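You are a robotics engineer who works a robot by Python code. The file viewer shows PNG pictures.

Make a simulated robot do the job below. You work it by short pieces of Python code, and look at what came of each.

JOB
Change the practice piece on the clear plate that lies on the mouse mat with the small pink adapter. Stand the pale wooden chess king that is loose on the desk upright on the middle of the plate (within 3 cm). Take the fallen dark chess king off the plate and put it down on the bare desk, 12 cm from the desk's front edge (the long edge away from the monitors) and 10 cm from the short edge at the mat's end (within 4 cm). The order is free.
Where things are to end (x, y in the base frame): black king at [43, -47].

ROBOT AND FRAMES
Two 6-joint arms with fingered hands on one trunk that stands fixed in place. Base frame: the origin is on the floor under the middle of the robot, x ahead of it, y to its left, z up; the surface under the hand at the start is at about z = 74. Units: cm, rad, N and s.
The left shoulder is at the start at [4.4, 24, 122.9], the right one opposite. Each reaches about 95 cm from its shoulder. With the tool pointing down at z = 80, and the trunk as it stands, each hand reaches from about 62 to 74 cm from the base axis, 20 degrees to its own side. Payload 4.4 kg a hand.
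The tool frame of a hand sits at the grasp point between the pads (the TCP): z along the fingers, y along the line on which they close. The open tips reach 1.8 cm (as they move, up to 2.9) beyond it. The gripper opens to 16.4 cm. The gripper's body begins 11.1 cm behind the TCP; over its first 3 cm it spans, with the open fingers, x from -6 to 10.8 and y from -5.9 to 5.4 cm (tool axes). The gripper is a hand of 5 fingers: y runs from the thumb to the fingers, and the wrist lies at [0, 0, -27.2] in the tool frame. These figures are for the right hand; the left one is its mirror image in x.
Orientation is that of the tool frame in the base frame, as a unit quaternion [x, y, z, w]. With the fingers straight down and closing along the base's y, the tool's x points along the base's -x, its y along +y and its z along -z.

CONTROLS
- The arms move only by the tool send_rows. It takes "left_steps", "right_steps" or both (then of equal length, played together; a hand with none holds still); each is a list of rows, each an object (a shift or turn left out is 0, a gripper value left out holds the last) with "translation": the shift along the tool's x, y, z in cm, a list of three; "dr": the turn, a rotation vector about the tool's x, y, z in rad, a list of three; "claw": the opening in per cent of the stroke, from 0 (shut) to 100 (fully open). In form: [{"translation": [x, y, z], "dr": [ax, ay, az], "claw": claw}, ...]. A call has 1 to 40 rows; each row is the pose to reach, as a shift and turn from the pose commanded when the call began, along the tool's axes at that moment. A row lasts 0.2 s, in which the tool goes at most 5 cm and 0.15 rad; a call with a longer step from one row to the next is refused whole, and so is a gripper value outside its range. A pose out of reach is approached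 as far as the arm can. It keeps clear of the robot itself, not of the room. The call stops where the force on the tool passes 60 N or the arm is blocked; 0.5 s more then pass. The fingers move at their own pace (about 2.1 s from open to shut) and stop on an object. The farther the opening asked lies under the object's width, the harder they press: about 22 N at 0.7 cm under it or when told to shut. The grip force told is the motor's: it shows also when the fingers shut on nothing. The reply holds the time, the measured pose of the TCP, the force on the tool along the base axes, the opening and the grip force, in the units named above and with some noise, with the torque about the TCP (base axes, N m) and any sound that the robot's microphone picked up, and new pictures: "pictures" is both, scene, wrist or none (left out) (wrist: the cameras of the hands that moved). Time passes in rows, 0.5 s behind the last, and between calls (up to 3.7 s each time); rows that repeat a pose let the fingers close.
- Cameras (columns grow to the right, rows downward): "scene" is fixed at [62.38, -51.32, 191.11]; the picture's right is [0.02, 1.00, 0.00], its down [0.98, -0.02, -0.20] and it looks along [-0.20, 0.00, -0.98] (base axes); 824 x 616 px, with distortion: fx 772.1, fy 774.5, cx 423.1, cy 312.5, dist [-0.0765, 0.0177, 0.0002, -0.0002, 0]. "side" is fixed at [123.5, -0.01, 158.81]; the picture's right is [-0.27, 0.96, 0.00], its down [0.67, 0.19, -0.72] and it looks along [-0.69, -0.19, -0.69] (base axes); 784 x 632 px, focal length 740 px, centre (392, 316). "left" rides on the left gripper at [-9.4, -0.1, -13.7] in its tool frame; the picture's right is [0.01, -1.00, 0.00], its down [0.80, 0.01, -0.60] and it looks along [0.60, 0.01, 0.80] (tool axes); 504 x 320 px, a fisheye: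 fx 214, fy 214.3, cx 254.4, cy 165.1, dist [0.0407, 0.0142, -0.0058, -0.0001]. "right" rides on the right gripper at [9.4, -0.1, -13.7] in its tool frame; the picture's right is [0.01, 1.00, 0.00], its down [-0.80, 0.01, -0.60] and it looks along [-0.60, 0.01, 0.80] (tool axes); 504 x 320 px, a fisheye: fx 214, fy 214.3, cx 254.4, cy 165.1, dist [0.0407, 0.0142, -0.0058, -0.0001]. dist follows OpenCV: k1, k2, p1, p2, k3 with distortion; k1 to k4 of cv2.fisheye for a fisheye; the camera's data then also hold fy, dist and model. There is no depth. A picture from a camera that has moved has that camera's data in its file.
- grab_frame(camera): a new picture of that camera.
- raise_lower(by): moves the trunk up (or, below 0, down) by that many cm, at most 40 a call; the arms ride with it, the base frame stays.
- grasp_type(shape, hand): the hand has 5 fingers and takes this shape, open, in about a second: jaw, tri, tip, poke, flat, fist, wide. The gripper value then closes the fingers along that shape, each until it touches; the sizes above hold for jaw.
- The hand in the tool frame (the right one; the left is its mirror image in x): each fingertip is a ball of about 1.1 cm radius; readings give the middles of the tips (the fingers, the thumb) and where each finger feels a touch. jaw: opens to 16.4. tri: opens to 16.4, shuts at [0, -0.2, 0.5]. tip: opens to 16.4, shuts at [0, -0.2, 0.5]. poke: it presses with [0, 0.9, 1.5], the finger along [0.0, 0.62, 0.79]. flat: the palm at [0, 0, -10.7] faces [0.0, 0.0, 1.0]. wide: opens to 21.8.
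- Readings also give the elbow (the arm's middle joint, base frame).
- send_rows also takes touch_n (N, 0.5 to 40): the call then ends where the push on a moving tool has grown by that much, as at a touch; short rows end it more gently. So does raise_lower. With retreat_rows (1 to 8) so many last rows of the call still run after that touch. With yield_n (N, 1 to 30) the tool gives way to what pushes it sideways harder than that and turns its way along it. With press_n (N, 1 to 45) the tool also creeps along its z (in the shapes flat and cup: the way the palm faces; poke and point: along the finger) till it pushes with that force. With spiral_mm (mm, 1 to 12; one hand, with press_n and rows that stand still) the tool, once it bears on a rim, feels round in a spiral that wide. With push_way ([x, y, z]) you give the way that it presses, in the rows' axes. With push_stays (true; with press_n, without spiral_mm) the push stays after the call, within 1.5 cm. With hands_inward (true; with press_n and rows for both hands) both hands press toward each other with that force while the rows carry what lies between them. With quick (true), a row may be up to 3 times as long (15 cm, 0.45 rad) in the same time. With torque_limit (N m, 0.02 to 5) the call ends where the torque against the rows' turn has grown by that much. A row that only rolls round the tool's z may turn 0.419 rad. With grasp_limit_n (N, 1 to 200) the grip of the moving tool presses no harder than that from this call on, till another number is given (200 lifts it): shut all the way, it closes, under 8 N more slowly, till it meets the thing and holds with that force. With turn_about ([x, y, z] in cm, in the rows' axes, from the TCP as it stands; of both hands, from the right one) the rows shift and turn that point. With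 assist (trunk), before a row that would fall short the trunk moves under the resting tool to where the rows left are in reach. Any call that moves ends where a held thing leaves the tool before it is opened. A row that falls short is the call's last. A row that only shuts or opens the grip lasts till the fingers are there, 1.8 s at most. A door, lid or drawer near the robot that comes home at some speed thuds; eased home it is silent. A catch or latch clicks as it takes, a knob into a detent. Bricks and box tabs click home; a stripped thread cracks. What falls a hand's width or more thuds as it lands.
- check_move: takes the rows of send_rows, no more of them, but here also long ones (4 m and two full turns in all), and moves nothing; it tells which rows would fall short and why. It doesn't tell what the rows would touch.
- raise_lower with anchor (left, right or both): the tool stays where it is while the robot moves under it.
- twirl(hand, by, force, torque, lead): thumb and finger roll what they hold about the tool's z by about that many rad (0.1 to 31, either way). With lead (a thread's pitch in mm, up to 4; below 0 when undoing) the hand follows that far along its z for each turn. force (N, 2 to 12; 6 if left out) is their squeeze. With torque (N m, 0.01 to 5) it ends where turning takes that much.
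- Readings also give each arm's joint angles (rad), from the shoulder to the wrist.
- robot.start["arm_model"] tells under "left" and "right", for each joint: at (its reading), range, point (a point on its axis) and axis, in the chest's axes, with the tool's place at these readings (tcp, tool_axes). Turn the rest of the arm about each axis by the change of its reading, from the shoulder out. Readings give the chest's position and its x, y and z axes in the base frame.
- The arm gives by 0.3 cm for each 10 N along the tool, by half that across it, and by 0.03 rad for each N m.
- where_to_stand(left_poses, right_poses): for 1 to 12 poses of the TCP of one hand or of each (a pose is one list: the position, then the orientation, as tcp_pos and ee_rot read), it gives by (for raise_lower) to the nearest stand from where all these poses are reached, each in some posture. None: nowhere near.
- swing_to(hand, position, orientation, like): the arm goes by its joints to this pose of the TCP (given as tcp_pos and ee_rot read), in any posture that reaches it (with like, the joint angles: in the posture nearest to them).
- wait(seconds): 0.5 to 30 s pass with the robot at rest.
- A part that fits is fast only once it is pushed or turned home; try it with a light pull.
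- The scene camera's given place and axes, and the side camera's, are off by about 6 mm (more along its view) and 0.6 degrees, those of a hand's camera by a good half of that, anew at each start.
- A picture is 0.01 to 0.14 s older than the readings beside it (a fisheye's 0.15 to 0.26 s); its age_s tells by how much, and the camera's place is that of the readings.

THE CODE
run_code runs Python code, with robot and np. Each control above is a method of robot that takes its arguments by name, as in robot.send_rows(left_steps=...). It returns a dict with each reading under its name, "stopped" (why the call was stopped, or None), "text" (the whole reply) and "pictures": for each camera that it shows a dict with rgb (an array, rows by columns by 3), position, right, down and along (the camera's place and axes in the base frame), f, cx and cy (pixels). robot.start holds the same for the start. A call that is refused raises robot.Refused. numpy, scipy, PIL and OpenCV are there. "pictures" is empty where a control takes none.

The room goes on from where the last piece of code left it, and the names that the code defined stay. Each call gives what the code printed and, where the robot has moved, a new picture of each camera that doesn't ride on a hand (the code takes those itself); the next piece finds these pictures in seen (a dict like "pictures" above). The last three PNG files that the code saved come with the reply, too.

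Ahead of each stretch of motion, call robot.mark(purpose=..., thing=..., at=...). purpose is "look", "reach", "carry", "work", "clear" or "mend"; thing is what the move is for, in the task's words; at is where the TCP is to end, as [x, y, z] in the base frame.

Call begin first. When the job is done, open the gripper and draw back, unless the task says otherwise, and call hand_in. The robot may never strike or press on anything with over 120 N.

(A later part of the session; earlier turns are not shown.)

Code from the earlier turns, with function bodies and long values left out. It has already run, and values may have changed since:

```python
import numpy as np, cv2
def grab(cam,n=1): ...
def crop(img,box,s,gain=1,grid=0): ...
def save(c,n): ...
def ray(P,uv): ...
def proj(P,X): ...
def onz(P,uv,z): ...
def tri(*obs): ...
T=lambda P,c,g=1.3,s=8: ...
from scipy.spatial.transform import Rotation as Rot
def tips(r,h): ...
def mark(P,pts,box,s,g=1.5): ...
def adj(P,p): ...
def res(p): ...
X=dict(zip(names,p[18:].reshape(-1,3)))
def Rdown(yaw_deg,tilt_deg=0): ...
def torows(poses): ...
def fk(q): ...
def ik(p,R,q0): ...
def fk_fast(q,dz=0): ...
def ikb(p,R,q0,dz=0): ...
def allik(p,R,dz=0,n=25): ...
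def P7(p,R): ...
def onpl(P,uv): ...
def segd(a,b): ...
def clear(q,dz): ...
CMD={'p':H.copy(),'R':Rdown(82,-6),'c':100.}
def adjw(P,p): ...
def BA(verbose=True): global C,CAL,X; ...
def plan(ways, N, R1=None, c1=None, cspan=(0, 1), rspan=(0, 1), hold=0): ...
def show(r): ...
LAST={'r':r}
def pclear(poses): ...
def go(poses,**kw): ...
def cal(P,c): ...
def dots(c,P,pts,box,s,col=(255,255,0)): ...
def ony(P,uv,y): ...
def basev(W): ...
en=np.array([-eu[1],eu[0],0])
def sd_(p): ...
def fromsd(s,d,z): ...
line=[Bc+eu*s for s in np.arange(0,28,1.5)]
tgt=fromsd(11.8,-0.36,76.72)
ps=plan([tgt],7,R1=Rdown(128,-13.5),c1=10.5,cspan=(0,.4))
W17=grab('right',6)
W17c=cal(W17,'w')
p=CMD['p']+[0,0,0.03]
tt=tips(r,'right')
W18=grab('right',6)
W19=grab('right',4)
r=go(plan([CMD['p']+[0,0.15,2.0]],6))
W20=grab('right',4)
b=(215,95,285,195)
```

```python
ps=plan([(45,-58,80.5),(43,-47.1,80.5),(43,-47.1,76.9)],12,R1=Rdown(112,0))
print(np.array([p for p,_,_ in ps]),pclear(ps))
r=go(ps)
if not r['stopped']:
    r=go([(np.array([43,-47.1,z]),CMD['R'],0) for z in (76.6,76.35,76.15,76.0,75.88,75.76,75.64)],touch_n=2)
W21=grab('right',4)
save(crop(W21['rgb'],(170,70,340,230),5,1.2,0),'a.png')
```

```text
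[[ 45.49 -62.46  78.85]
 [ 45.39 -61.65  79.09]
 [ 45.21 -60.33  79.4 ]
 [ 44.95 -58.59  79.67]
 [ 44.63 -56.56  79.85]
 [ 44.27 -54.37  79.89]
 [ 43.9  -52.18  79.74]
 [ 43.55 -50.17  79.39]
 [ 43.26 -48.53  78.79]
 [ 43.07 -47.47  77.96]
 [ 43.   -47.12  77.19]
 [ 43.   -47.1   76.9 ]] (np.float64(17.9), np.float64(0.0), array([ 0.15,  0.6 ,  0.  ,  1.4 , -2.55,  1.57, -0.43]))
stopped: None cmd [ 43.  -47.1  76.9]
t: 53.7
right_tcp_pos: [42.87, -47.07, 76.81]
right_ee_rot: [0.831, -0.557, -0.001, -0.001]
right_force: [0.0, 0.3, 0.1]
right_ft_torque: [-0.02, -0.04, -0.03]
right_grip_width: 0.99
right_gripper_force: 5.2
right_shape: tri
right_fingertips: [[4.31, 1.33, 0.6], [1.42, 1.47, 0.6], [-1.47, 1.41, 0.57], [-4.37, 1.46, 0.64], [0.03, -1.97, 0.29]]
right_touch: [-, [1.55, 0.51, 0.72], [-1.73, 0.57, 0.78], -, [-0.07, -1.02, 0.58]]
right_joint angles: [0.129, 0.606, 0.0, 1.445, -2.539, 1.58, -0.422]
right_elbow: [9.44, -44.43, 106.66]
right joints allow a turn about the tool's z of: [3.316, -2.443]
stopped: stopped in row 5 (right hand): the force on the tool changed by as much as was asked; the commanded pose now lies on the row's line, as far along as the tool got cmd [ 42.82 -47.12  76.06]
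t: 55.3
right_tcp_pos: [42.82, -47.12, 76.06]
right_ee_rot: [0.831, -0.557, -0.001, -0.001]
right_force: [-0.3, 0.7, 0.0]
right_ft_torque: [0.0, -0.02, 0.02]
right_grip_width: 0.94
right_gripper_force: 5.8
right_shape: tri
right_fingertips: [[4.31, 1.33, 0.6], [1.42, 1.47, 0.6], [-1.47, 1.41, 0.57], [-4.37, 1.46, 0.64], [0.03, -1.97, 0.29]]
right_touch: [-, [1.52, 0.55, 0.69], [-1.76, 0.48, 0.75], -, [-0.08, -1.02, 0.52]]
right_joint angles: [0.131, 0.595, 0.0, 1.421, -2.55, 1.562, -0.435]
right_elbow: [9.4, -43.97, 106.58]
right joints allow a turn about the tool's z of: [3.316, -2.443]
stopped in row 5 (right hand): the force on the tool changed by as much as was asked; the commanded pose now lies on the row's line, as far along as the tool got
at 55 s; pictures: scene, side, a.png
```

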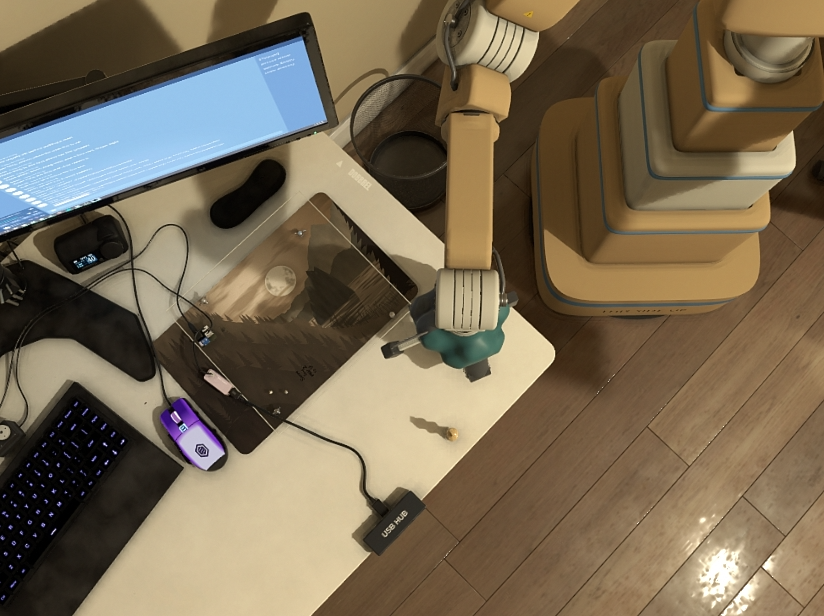

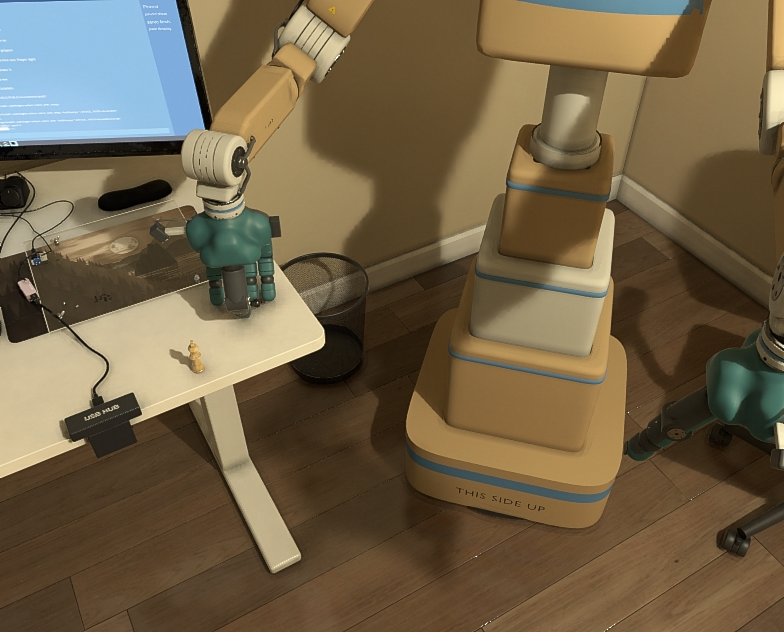

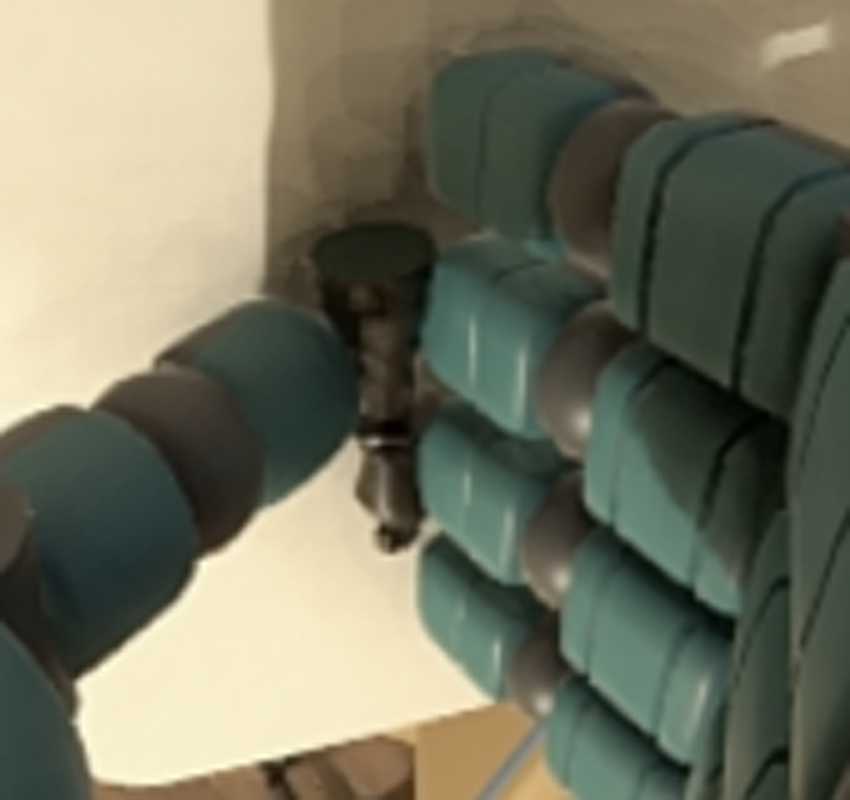

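```python
robot.mark(purpose='clear',thing='dark chess king',at=[43,-47.1,80])
p=CMD['p']+[0,0,0.06]
ps=[(p,CMD['R'],8.5),(p,CMD['R'],11),(p+[0,0,.05],CMD['R'],14),(p+[0,0,.3],CMD['R'],19)]
r=go(ps)
W22=grab('right',4)
save(crop(W22['rgb'],(170,70,340,230),5,1.2,0),'a.png')
for p_ in [(57.1,-48.5,83.5),(57.1,-48.5,78),(47,-61,81.5),(37.7,-73.4,81),(37.7,-73.4,79),(37,-69,84),(37,-62,90)]:
    print(p_,pclear([(np.array(p_),Rdown(105,-5),0)]),pclear([(np.array(p_),Rdown(92,-5),0)]))
```

```text
stopped: None cmd [ 42.82 -47.12  76.42]
t: 57.9
right_tcp_pos: [42.94, -47.13, 76.5]
right_ee_rot: [0.831, -0.557, -0.001, 0.0]
right_force: [-0.4, 0.4, -0.1]
right_ft_torque: [-0.02, -0.03, 0.0]
right_grip_width: 2.95
right_gripper_force: 0.0
right_shape: tri
right_fingertips: [[4.32, 2.74, 0.73], [1.35, 2.71, 0.73], [-1.35, 2.67, 0.78], [-4.39, 2.7, 0.62], [-0.01, -3.0, 0.4]]
right_joint angles: [0.131, 0.599, 0.0, 1.429, -2.546, 1.569, -0.429]
right_elbow: [9.8, -43.88, 106.29]
right joints allow a turn about the tool's z of: [3.316, -2.443]
(57.1, -48.5, 83.5) (np.float64(27.6), np.float64(0.0), array([ 0.71,  0.55,  0.  ,  0.73, -2.69,  1.59, -0.47])) (np.float64(27.6), np.float64(0.0), array([ 0.72,  0.56,  0.  ,  0.71, -2.67,  1.59, -0.26]))
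(57.1, -48.5, 78) (np.float64(30.6), np.float64(0.0), array([ 0.81,  0.51,  0.  ,  0.39, -2.73,  1.36, -0.55])) (np.float64(31.1), np.float64(0.0), array([ 0.85,  0.52,  0.  ,  0.3 , -2.71,  1.33, -0.36]))
(47, -61, 81.5) (np.float64(17.2), np.float64(0.0), array([ 0.46,  0.77,  0.  ,  0.85, -2.48,  1.54, -0.61])) (np.float64(17.3), np.float64(0.0), array([ 0.48,  0.77,  0.  ,  0.82, -2.46,  1.54, -0.4 ]))
(37.7, -73.4, 81) (np.float64(10.3), np.float64(0.0), array([ 0.4 ,  0.94,  0.  ,  0.59, -2.31,  1.39, -0.9 ])) (np.float64(10.8), np.float64(0.0), array([ 0.44,  0.94,  0.  ,  0.52, -2.3 ,  1.39, -0.72]))
(37.7, -73.4, 79) (np.float64(12.0), np.float64(0.0), array([ 0.46,  0.91,  0.  ,  0.45, -2.34,  1.32, -0.97])) (np.float64(12.9), np.float64(0.0), array([ 0.52,  0.91,  0.  ,  0.34, -2.35,  1.3 , -0.8 ]))
(37, -69, 84) (np.float64(7.3), np.float64(0.0), array([ 0.19,  1.  ,  0.  ,  1.03, -2.21,  1.52, -0.66])) (np.float64(7.4), np.float64(0.0), array([ 0.21,  1.  ,  0.  ,  1.  , -2.19,  1.52, -0.45]))
(37, -62, 90) (np.float64(6.9), np.float64(0.0), array([ 0.07,  1.08,  0.  ,  1.43, -2.1 ,  1.65, -0.37])) (np.float64(6.7), np.float64(0.0), array([ 0.08,  1.08,  0.  ,  1.41, -2.08,  1.65, -0.16]))
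at 58 s; pictures: scene, side, a.png
```

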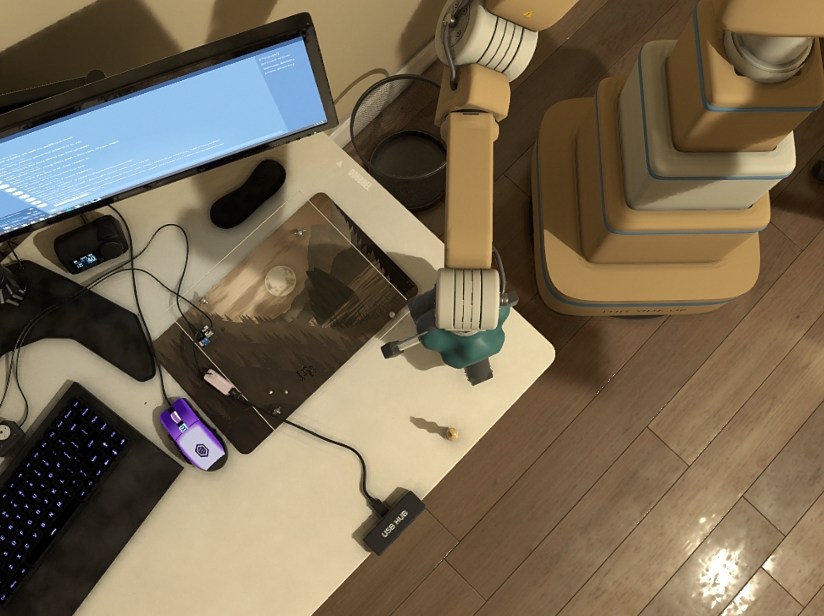

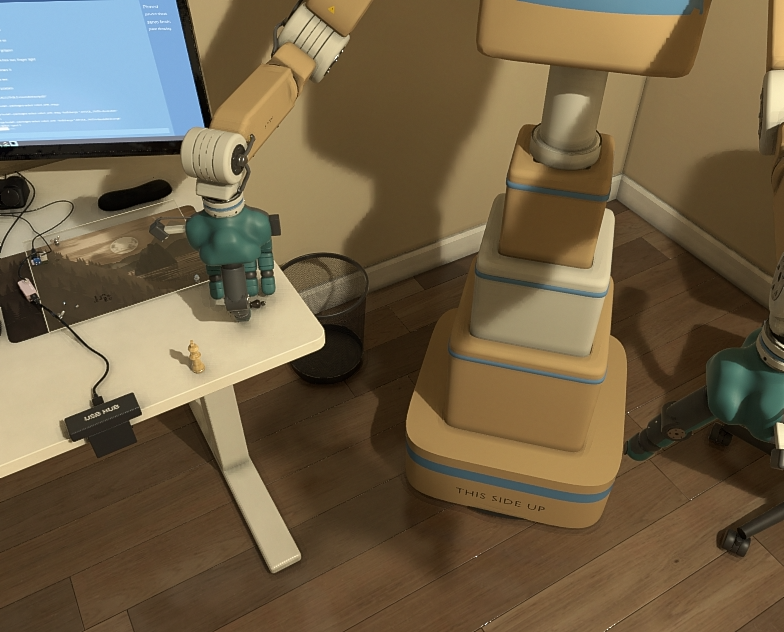

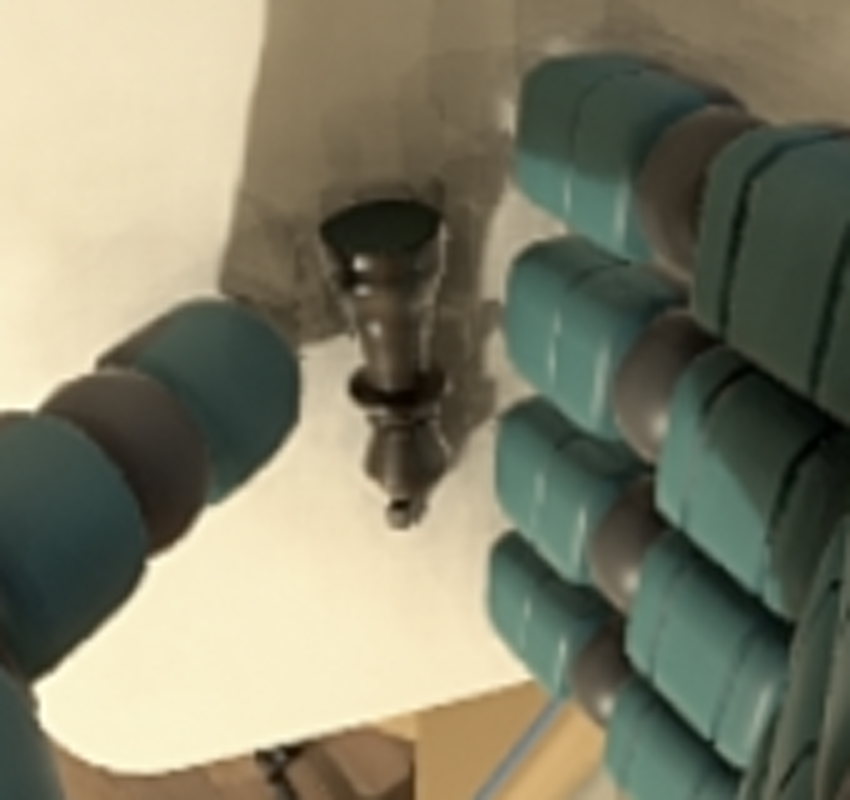

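```python
robot.mark(purpose='reach',thing='pale wooden chess king',at=[57.1,-48.5,78.2])
ps=plan([(42.8,-47.1,86),(48,-47.7,86.5),(57.1,-48.55,84)],12,R1=Rdown(106,-5),c1=27,cspan=(.3,.8),rspan=(.25,1))
for p,R_,c in ps:
    th=p+R_.apply([0,-3.6,0.4]); print(p,round(np.linalg.norm(th-np.array([57.25,-48.5,80.0]))-1.7-.4,1))
print(robot.check_move(right_steps=torows(ps))['text'])
r=go(ps)
W23=grab('right',6); W23c=cal(W23,'w')
b=(190,60,310,200); save(dots(crop(W23['rgb'],b,7,1.0,10),W23c,[X['pbase'],X['ptop']],b,7,(255,0,0)),'a.png')
```

```text
[ 42.82 -47.12  76.77] 9.9
[ 42.86 -47.12  77.79] 9.6
[ 43.02 -47.14  79.42] 9.2
[ 43.54 -47.19  81.47] 8.7
[ 44.81 -47.33  83.57] 7.8
[ 47.05 -47.56  84.93] 6.3
[ 49.66 -47.83  85.28] 4.5
[ 52.11 -48.07  85.09] 3.0
[ 54.2  -48.27  84.72] 2.2
[ 55.78 -48.43  84.35] 2.2
[ 56.76 -48.52  84.09] 2.5
[ 57.1  -48.55  84.  ] 2.6
every row is in reach
right fingertips at the last pose, as now bent (base frame): [[55.7, -53.5, 83.5], [54.9, -50.7, 83.5], [54.2, -48.0, 83.5], [53.4, -45.3, 83.5], [60.0, -47.8, 83.3]]
stopped: None cmd [ 57.1  -48.55  84.  ]
t: 61.3
right_tcp_pos: [57.05, -48.51, 84.01]
right_ee_rot: [0.798, -0.602, -0.026, 0.034]
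right_force: [-0.4, 0.1, 0.3]
right_ft_torque: [-0.01, 0.02, 0.01]
right_grip_width: 4.46
right_gripper_force: 0.1
right_shape: tri
right_fingertips: [[4.35, 3.28, 0.61], [1.36, 3.26, 0.63], [-1.36, 3.31, 0.67], [-4.29, 3.27, 0.6], [-0.01, -3.64, 0.29]]
right_joint angles: [0.658, 0.567, 0.0, 0.852, -2.672, 1.648, -0.461]
right_elbow: [26.77, -40.22, 113.98]
right joints allow a turn about the tool's z of: [3.491, -2.443]
at 61 s; pictures: scene, side, a.png
```

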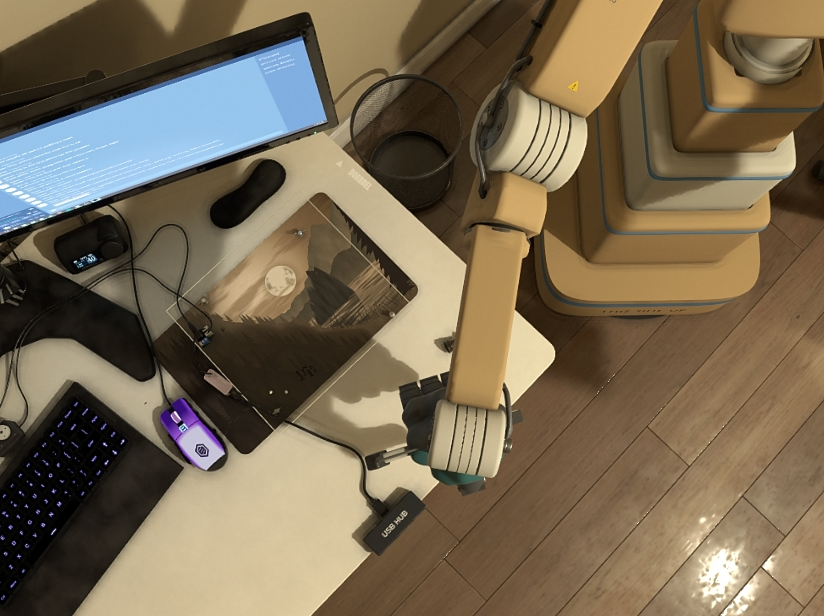

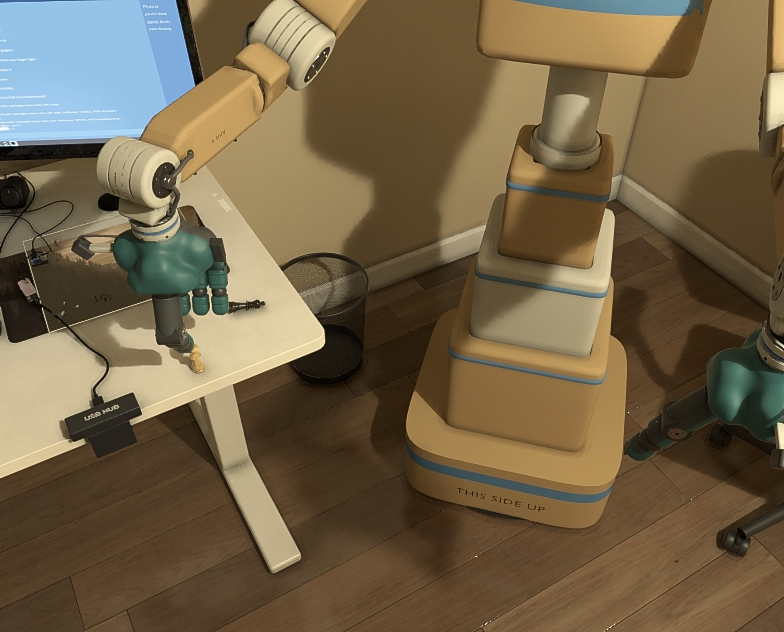

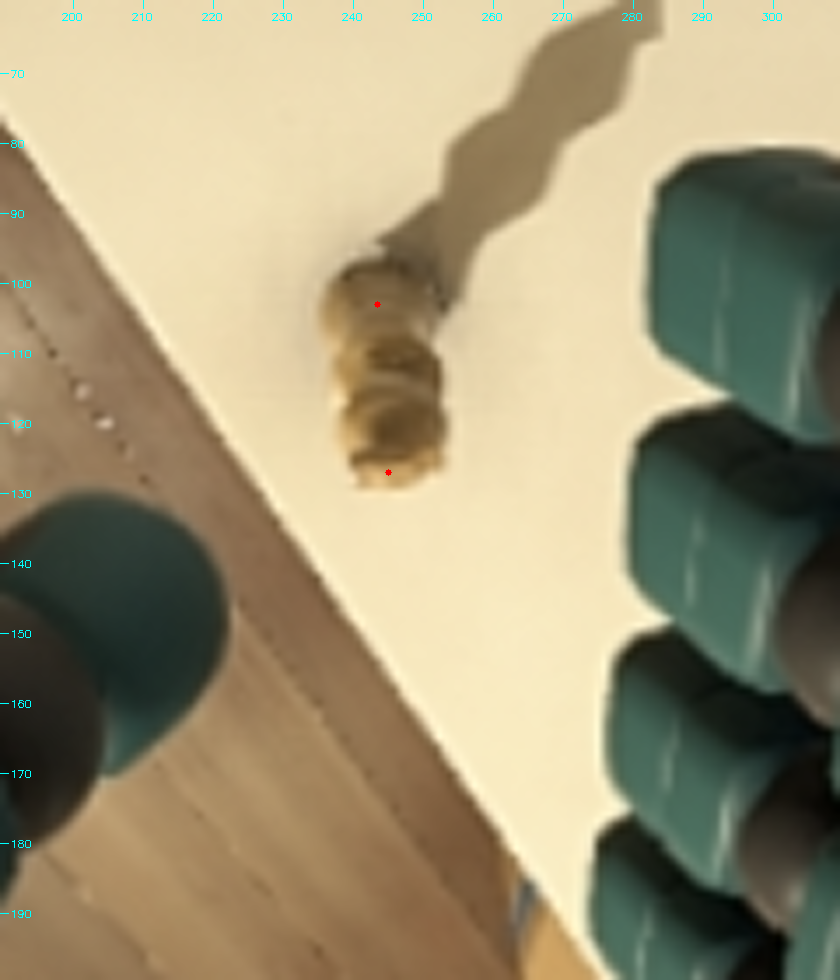

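```python
pb=onz(W23c,(243.7,103.2),74.3); pt=onz(W23c,(245.7,126.5),80.0); print(pb,pt)
PK=np.array([57.23,-48.5,76.25]); Rp=Rdown(106,-5)
G=PK-Rp.apply([0,0.05,0.65]); print(G)
ps=plan([(G[0],G[1],81),G],9,c1=17,cspan=(.3,.9))
print(robot.check_move(right_steps=torows(ps))['text'])
r=go(ps)
print(tips(r,'right'))
W24=grab('right',6); W24c=cal(W24,'w')
b=(190,90,310,220); save(dots(crop(W24['rgb'],b,7,1.0,10),W24c,[[57.23,-48.5,z] for z in (74.03,77.1,78.75,80.1)],b,7,(255,0,0)),'a.png')
Rm=Rot.from_quat(r['right_ee_rot']); print('king in tool',Rm.inv().apply(PK-np.array(r['right_tcp_pos'])))
```

```text
[ 57.21 -48.55  74.3 ] [ 57.22 -48.35  80.  ]
[ 57.33 -48.47  76.89]
every row is in reach
right fingertips at the last pose, as now bent (base frame): [[55.4, -53.6, 76.5], [54.6, -50.8, 76.5], [53.8, -48.1, 76.5], [53.0, -45.4, 76.5], [60.8, -47.6, 76.2]]
stopped: None cmd [ 57.33 -48.47  76.89]
t: 63.7
right_tcp_pos: [57.56, -48.76, 76.69]
right_ee_rot: [0.798, -0.601, -0.027, 0.038]
right_force: [-0.3, -0.2, 0.2]
right_ft_torque: [-0.02, 0.01, 0.02]
right_grip_width: 2.96
right_gripper_force: 0.0
right_shape: tri
right_fingertips: [[4.27, 2.68, 0.78], [1.4, 2.7, 0.74], [-1.36, 2.69, 0.71], [-4.27, 2.74, 0.67], [-0.02, -2.93, 0.3]]
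right_joint angles: [0.801, 0.504, 0.0, 0.382, -2.731, 1.339, -0.572]
right_elbow: [30.4, -37.4, 116.6]
right joints allow a turn about the tool's z of: [3.491, -2.269]
[[ 56.11 -53.62  76.17]
 [ 55.3  -50.87  76.21]
 [ 54.55 -48.21  76.23]
 [ 53.7  -45.43  76.27]
 [ 60.33 -47.94  76.12]]
king in tool [-0.34  0.2   0.46]
at 64 s; pictures: scene, side, a.png
```

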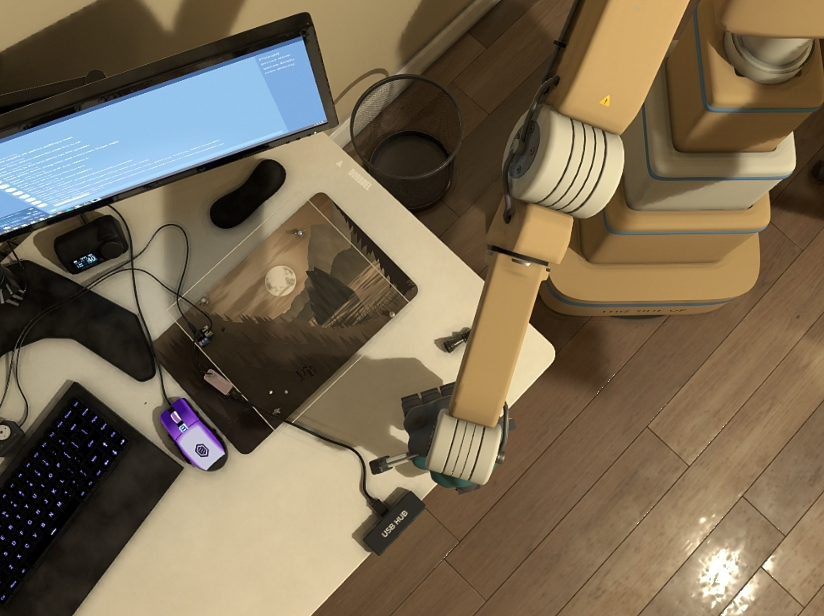

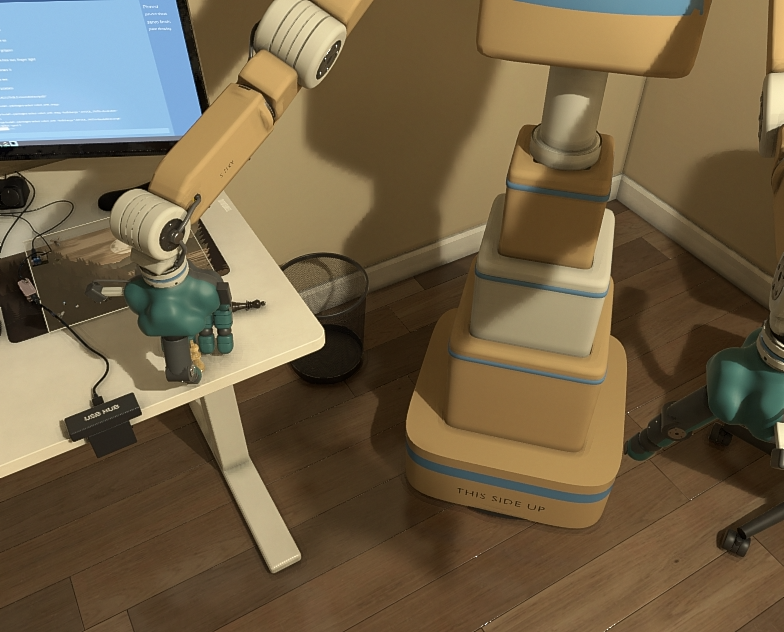

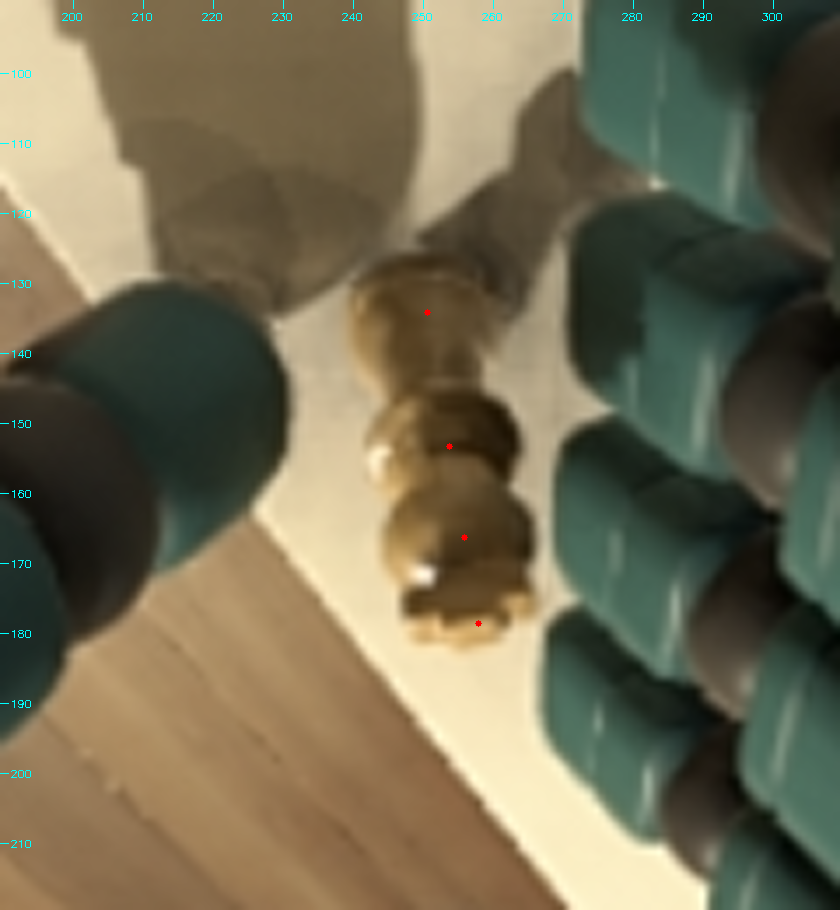

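```python
d=Rm.apply([-0.32,0.08,0])+[0,0,0.17]
ps=plan([CMD['p']+d],3,c1=10.5)
r=go(ps)
Rm=Rot.from_quat(r['right_ee_rot']); print('king in tool',Rm.inv().apply(PK-np.array(r['right_tcp_pos'])))
W25=grab('right',6); W25c=cal(W25,'w')
b=(190,90,310,220); save(dots(crop(W25['rgb'],b,7,1.0,10),W25c,[[57.23,-48.5,z] for z in (74.03,77.1,78.75,80.1)],b,7,(255,0,0)),'a.png')
```

```text
stopped: None cmd [ 57.17 -48.19  77.07]
t: 65.6
right_tcp_pos: [57.29, -48.36, 76.95]
right_ee_rot: [0.798, -0.601, -0.027, 0.037]
right_force: [0.1, -0.5, -0.2]
right_ft_torque: [0.01, 0.0, 0.0]
right_grip_width: 1.67
right_gripper_force: 0.0
right_shape: tri
right_fingertips: [[4.23, 1.94, 0.63], [1.46, 1.98, 0.62], [-1.43, 2.03, 0.6], [-4.33, 1.93, 0.63], [-0.02, -2.3, 0.42]]
right_joint angles: [0.77, 0.503, 0.0, 0.456, -2.731, 1.375, -0.55]
right_elbow: [29.89, -37.63, 115.97]
right joints allow a turn about the tool's z of: [3.665, -2.443]
king in tool [0.12 0.03 0.71]
at 66 s; pictures: scene, side, a.png
```

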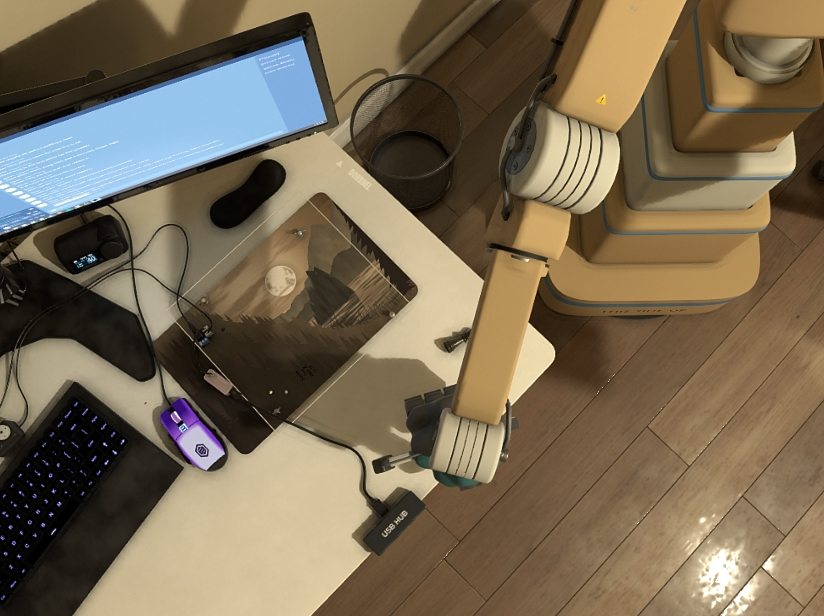

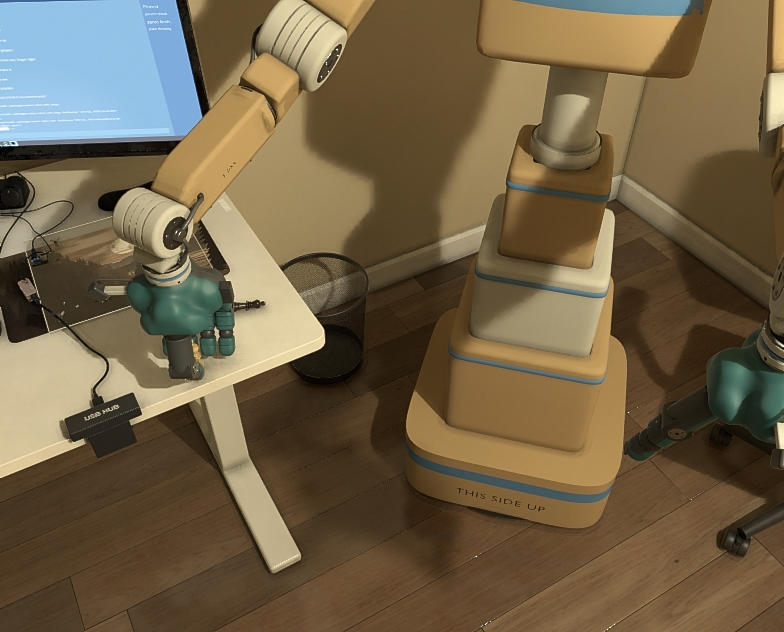

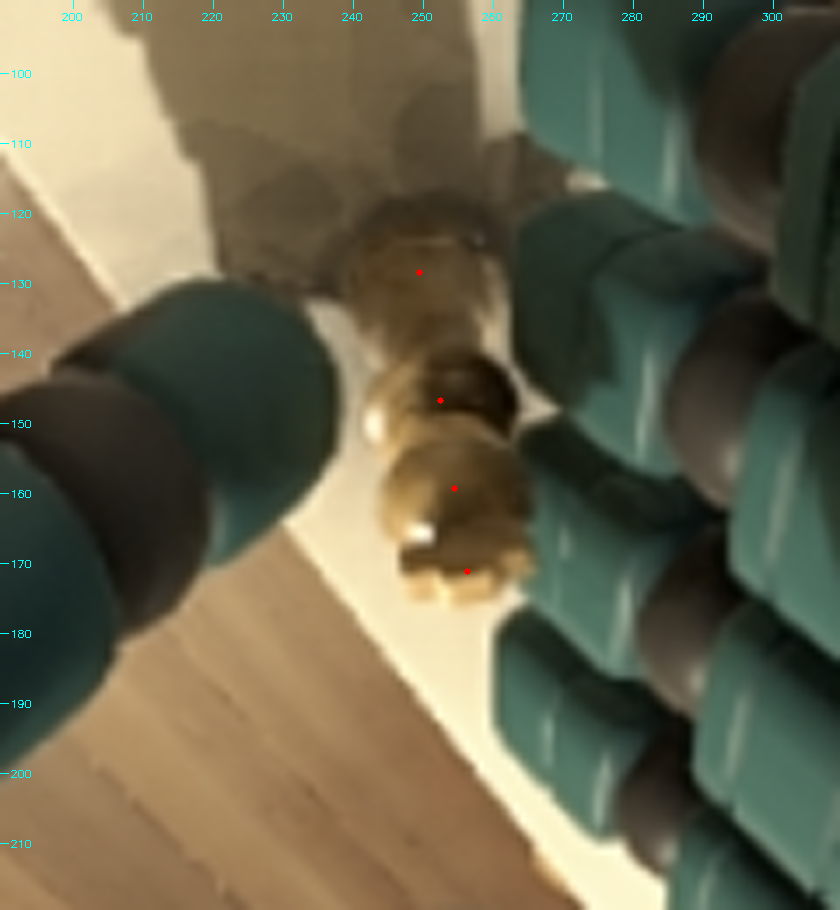

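```python
r=go([(CMD['p'],CMD['R'],0)],grasp_limit_n=6)
if r['right_gripper_force']<3:
    r=robot.wait(seconds=0.7); show(r); LAST['r']=r
W26=grab('right',6); W26c=cal(W26,'w')
b=(190,90,310,220); save(dots(crop(W26['rgb'],b,7,1.0,10),W26c,[[57.23,-48.5,z] for z in (74.03,77.1,78.75,80.1)],b,7,(255,0,0)),'a.png')
```

```text
stopped: None cmd [ 57.17 -48.19  77.07]
t: 66.8
right_tcp_pos: [57.3, -48.36, 76.96]
right_ee_rot: [0.798, -0.601, -0.027, 0.037]
right_force: [0.4, -0.4, 0.1]
right_mean force: [0.15, -0.11, -0.14]
right_ft_torque: [0.03, 0.0, 0.03]
right_grip_width: 0.33
right_gripper_force: 6.2
right_shape: tri
right_fingertips: [[4.25, 1.08, 0.64], [1.43, 1.13, 0.56], [-1.37, 1.1, 0.59], [-4.28, 1.13, 0.61], [0.02, -1.65, 0.26]]
right_touch: [-, [0.58, 0.7, 0.28], [-0.6, 0.83, 0.21], -, [0.04, -0.37, 0.32]]
right_joint angles: [0.77, 0.503, 0.0, 0.456, -2.731, 1.375, -0.55]
right_elbow: [29.89, -37.63, 115.97]
right joints allow a turn about the tool's z of: [3.665, -2.443]
at 67 s; pictures: scene, side, a.png
```

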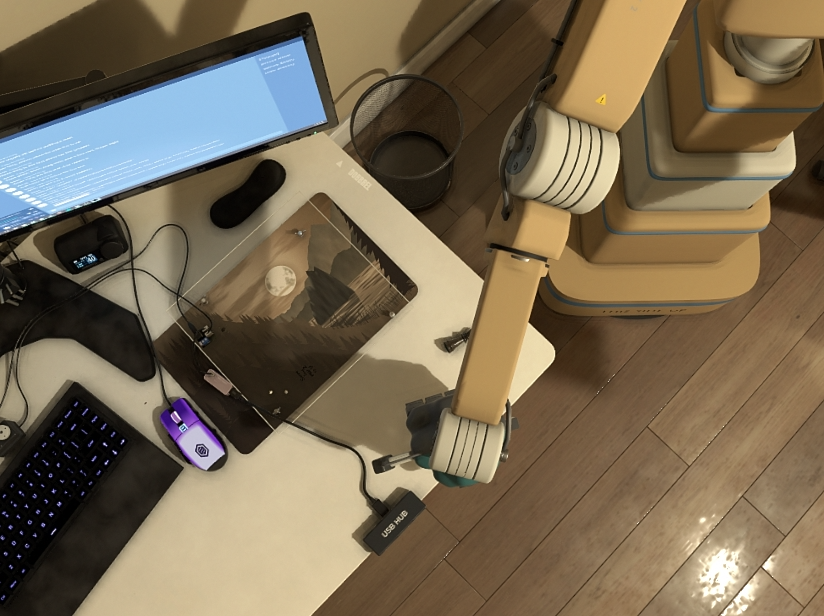

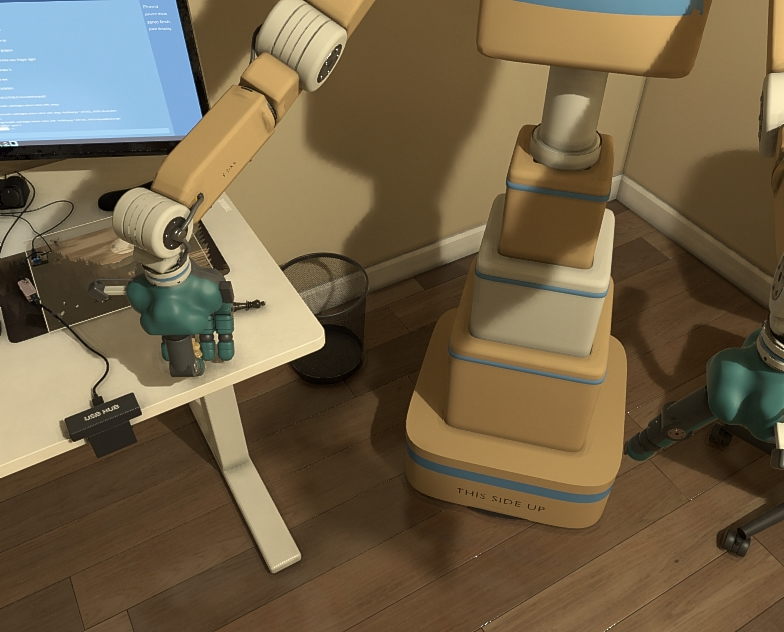

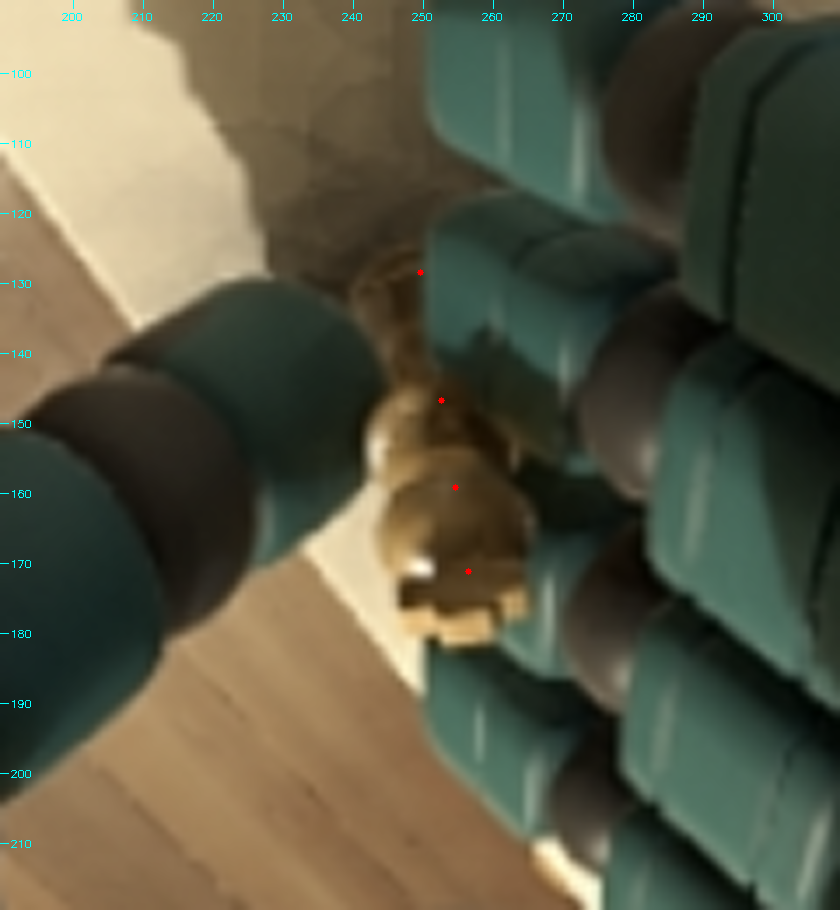

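```python
for yaw in (106,115,122):
    print(yaw,[(z,pclear([(np.array([37.9,-73.3,z]),Rdown(yaw,-5),0)])) for z in (77.6,80.5)])
    print(robot.check_move(right_steps=torows([(np.array([37.9,-73.3,80]),Rdown(yaw,-5),0),(np.array([37.9,-73.3,77.3]),Rdown(yaw,-5),0)]))['text'].split('\n')[0])
ps=plan([(CMD['p'][0],CMD['p'][1],83.5),(47.5,-61,81.5),(37.9,-73.3,82),(37.9,-73.3,79.0)],20,R1=Rdown(114,-5),rspan=(.1,.9))
print(np.array([p for p,_,_ in ps]),pclear(ps))
```

```text
106 [(77.6, (np.float64(14.4), np.float64(0.0), array([ 0.57,  0.88,  0.  ,  0.23, -2.38,  1.23, -1.07]))), (80.5, (np.float64(10.8), np.float64(0.0), array([ 0.42,  0.93,  0.  ,  0.56, -2.32,  1.37, -0.93])))]
every row is in reach
115 [(77.6, (np.float64(13.1), np.float64(0.0), array([ 0.49,  0.89,  0.  ,  0.37, -2.37,  1.26, -1.16]))), (80.5, (np.float64(10.4), np.float64(0.0), array([ 0.39,  0.93,  0.  ,  0.6 , -2.32,  1.37, -1.06])))]
every row is in reach
122 [(77.6, (np.float64(12.5), np.float64(0.0), array([ 0.46,  0.89,  0.  ,  0.44, -2.36,  1.27, -1.25]))), (80.5, (np.float64(10.1), np.float64(0.0), array([ 0.37,  0.94,  0.  ,  0.64, -2.32,  1.37, -1.17])))]
every row is in reach
[[ 57.16 -48.19  77.28]
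 [ 57.1  -48.27  77.9 ]
 [ 56.82 -48.64  78.81]
 [ 56.19 -49.48  79.74]
 [ 55.23 -50.74  80.47]
 [ 54.04 -52.31  80.99]
 [ 52.67 -54.11  81.35]
 [ 51.16 -56.08  81.56]
 [ 49.58 -58.16  81.67]
 [ 47.95 -60.28  81.7 ]
 [ 46.31 -62.41  81.65]
 [ 44.72 -64.48  81.55]
 [ 43.21 -66.45  81.39]
 [ 41.81 -68.25  81.18]
 [ 40.57 -69.86  80.92]
 [ 39.52 -71.21  80.59]
 [ 38.7  -72.28  80.2 ]
 [ 38.14 -72.99  79.71]
 [ 37.92 -73.28  79.21]
 [ 37.9  -73.3   79.  ]] (np.float64(11.1), np.float64(0.0), array([ 0.44,  0.91,  0.  ,  0.5 , -2.34,  1.32, -1.09]))
at 67 s; pictures: scene, side
```

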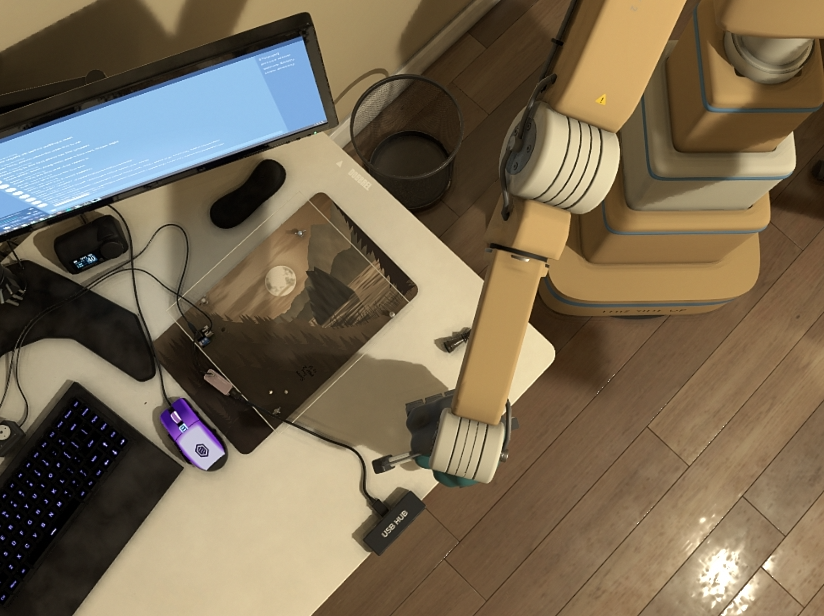

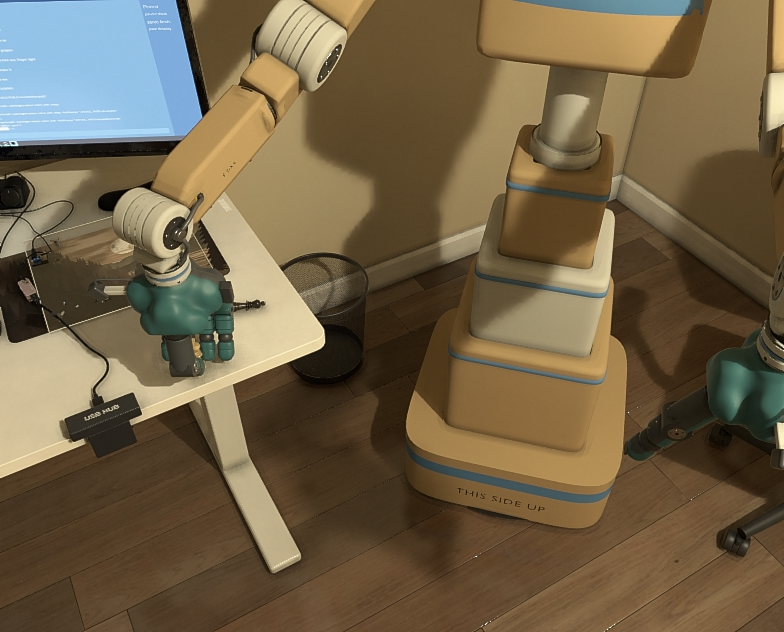

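```python
robot.mark(purpose='carry',thing='pale wooden chess king',at=[37.9,-73.3,77.8])
r=go(ps)
W27=grab('right',6); W27c=cal(W27,'w')
b=(205,105,295,205); save(np.hstack([crop(W_['rgb'],b,5,1.2,10) for W_ in (W25,W26,W27)]),'a.png')
Dn=grab('side',6); save(crop(Dn['rgb'],(50,190,180,310),8,1.5,10),'b.png')
```

```text
stopped: None cmd [ 37.9 -73.3  79. ]
t: 71.8
right_tcp_pos: [37.86, -73.29, 79.0]
right_ee_rot: [0.837, -0.546, -0.023, 0.038]
right_force: [-0.1, 0.2, 0.3]
right_ft_torque: [0.0, 0.03, -0.01]
right_grip_width: 0.28
right_gripper_force: 5.8
right_shape: tri
right_fingertips: [[4.25, 1.08, 0.64], [1.43, 1.13, 0.56], [-1.37, 1.1, 0.59], [-4.28, 1.13, 0.61], [0.02, -1.48, 0.28]]
right_touch: [-, [0.6, 0.84, 0.22], [-0.59, 0.82, 0.31], -, [0.03, -0.43, 0.3]]
right_joint angles: [0.351, 0.93, 0.0, 0.646, -2.302, 1.358, -1.023]
right_elbow: [15.48, -51.82, 116.5]
right joints allow a turn about the tool's z of: [4.014, -1.92]
at 72 s; pictures: scene, side, a.png, b.png
```

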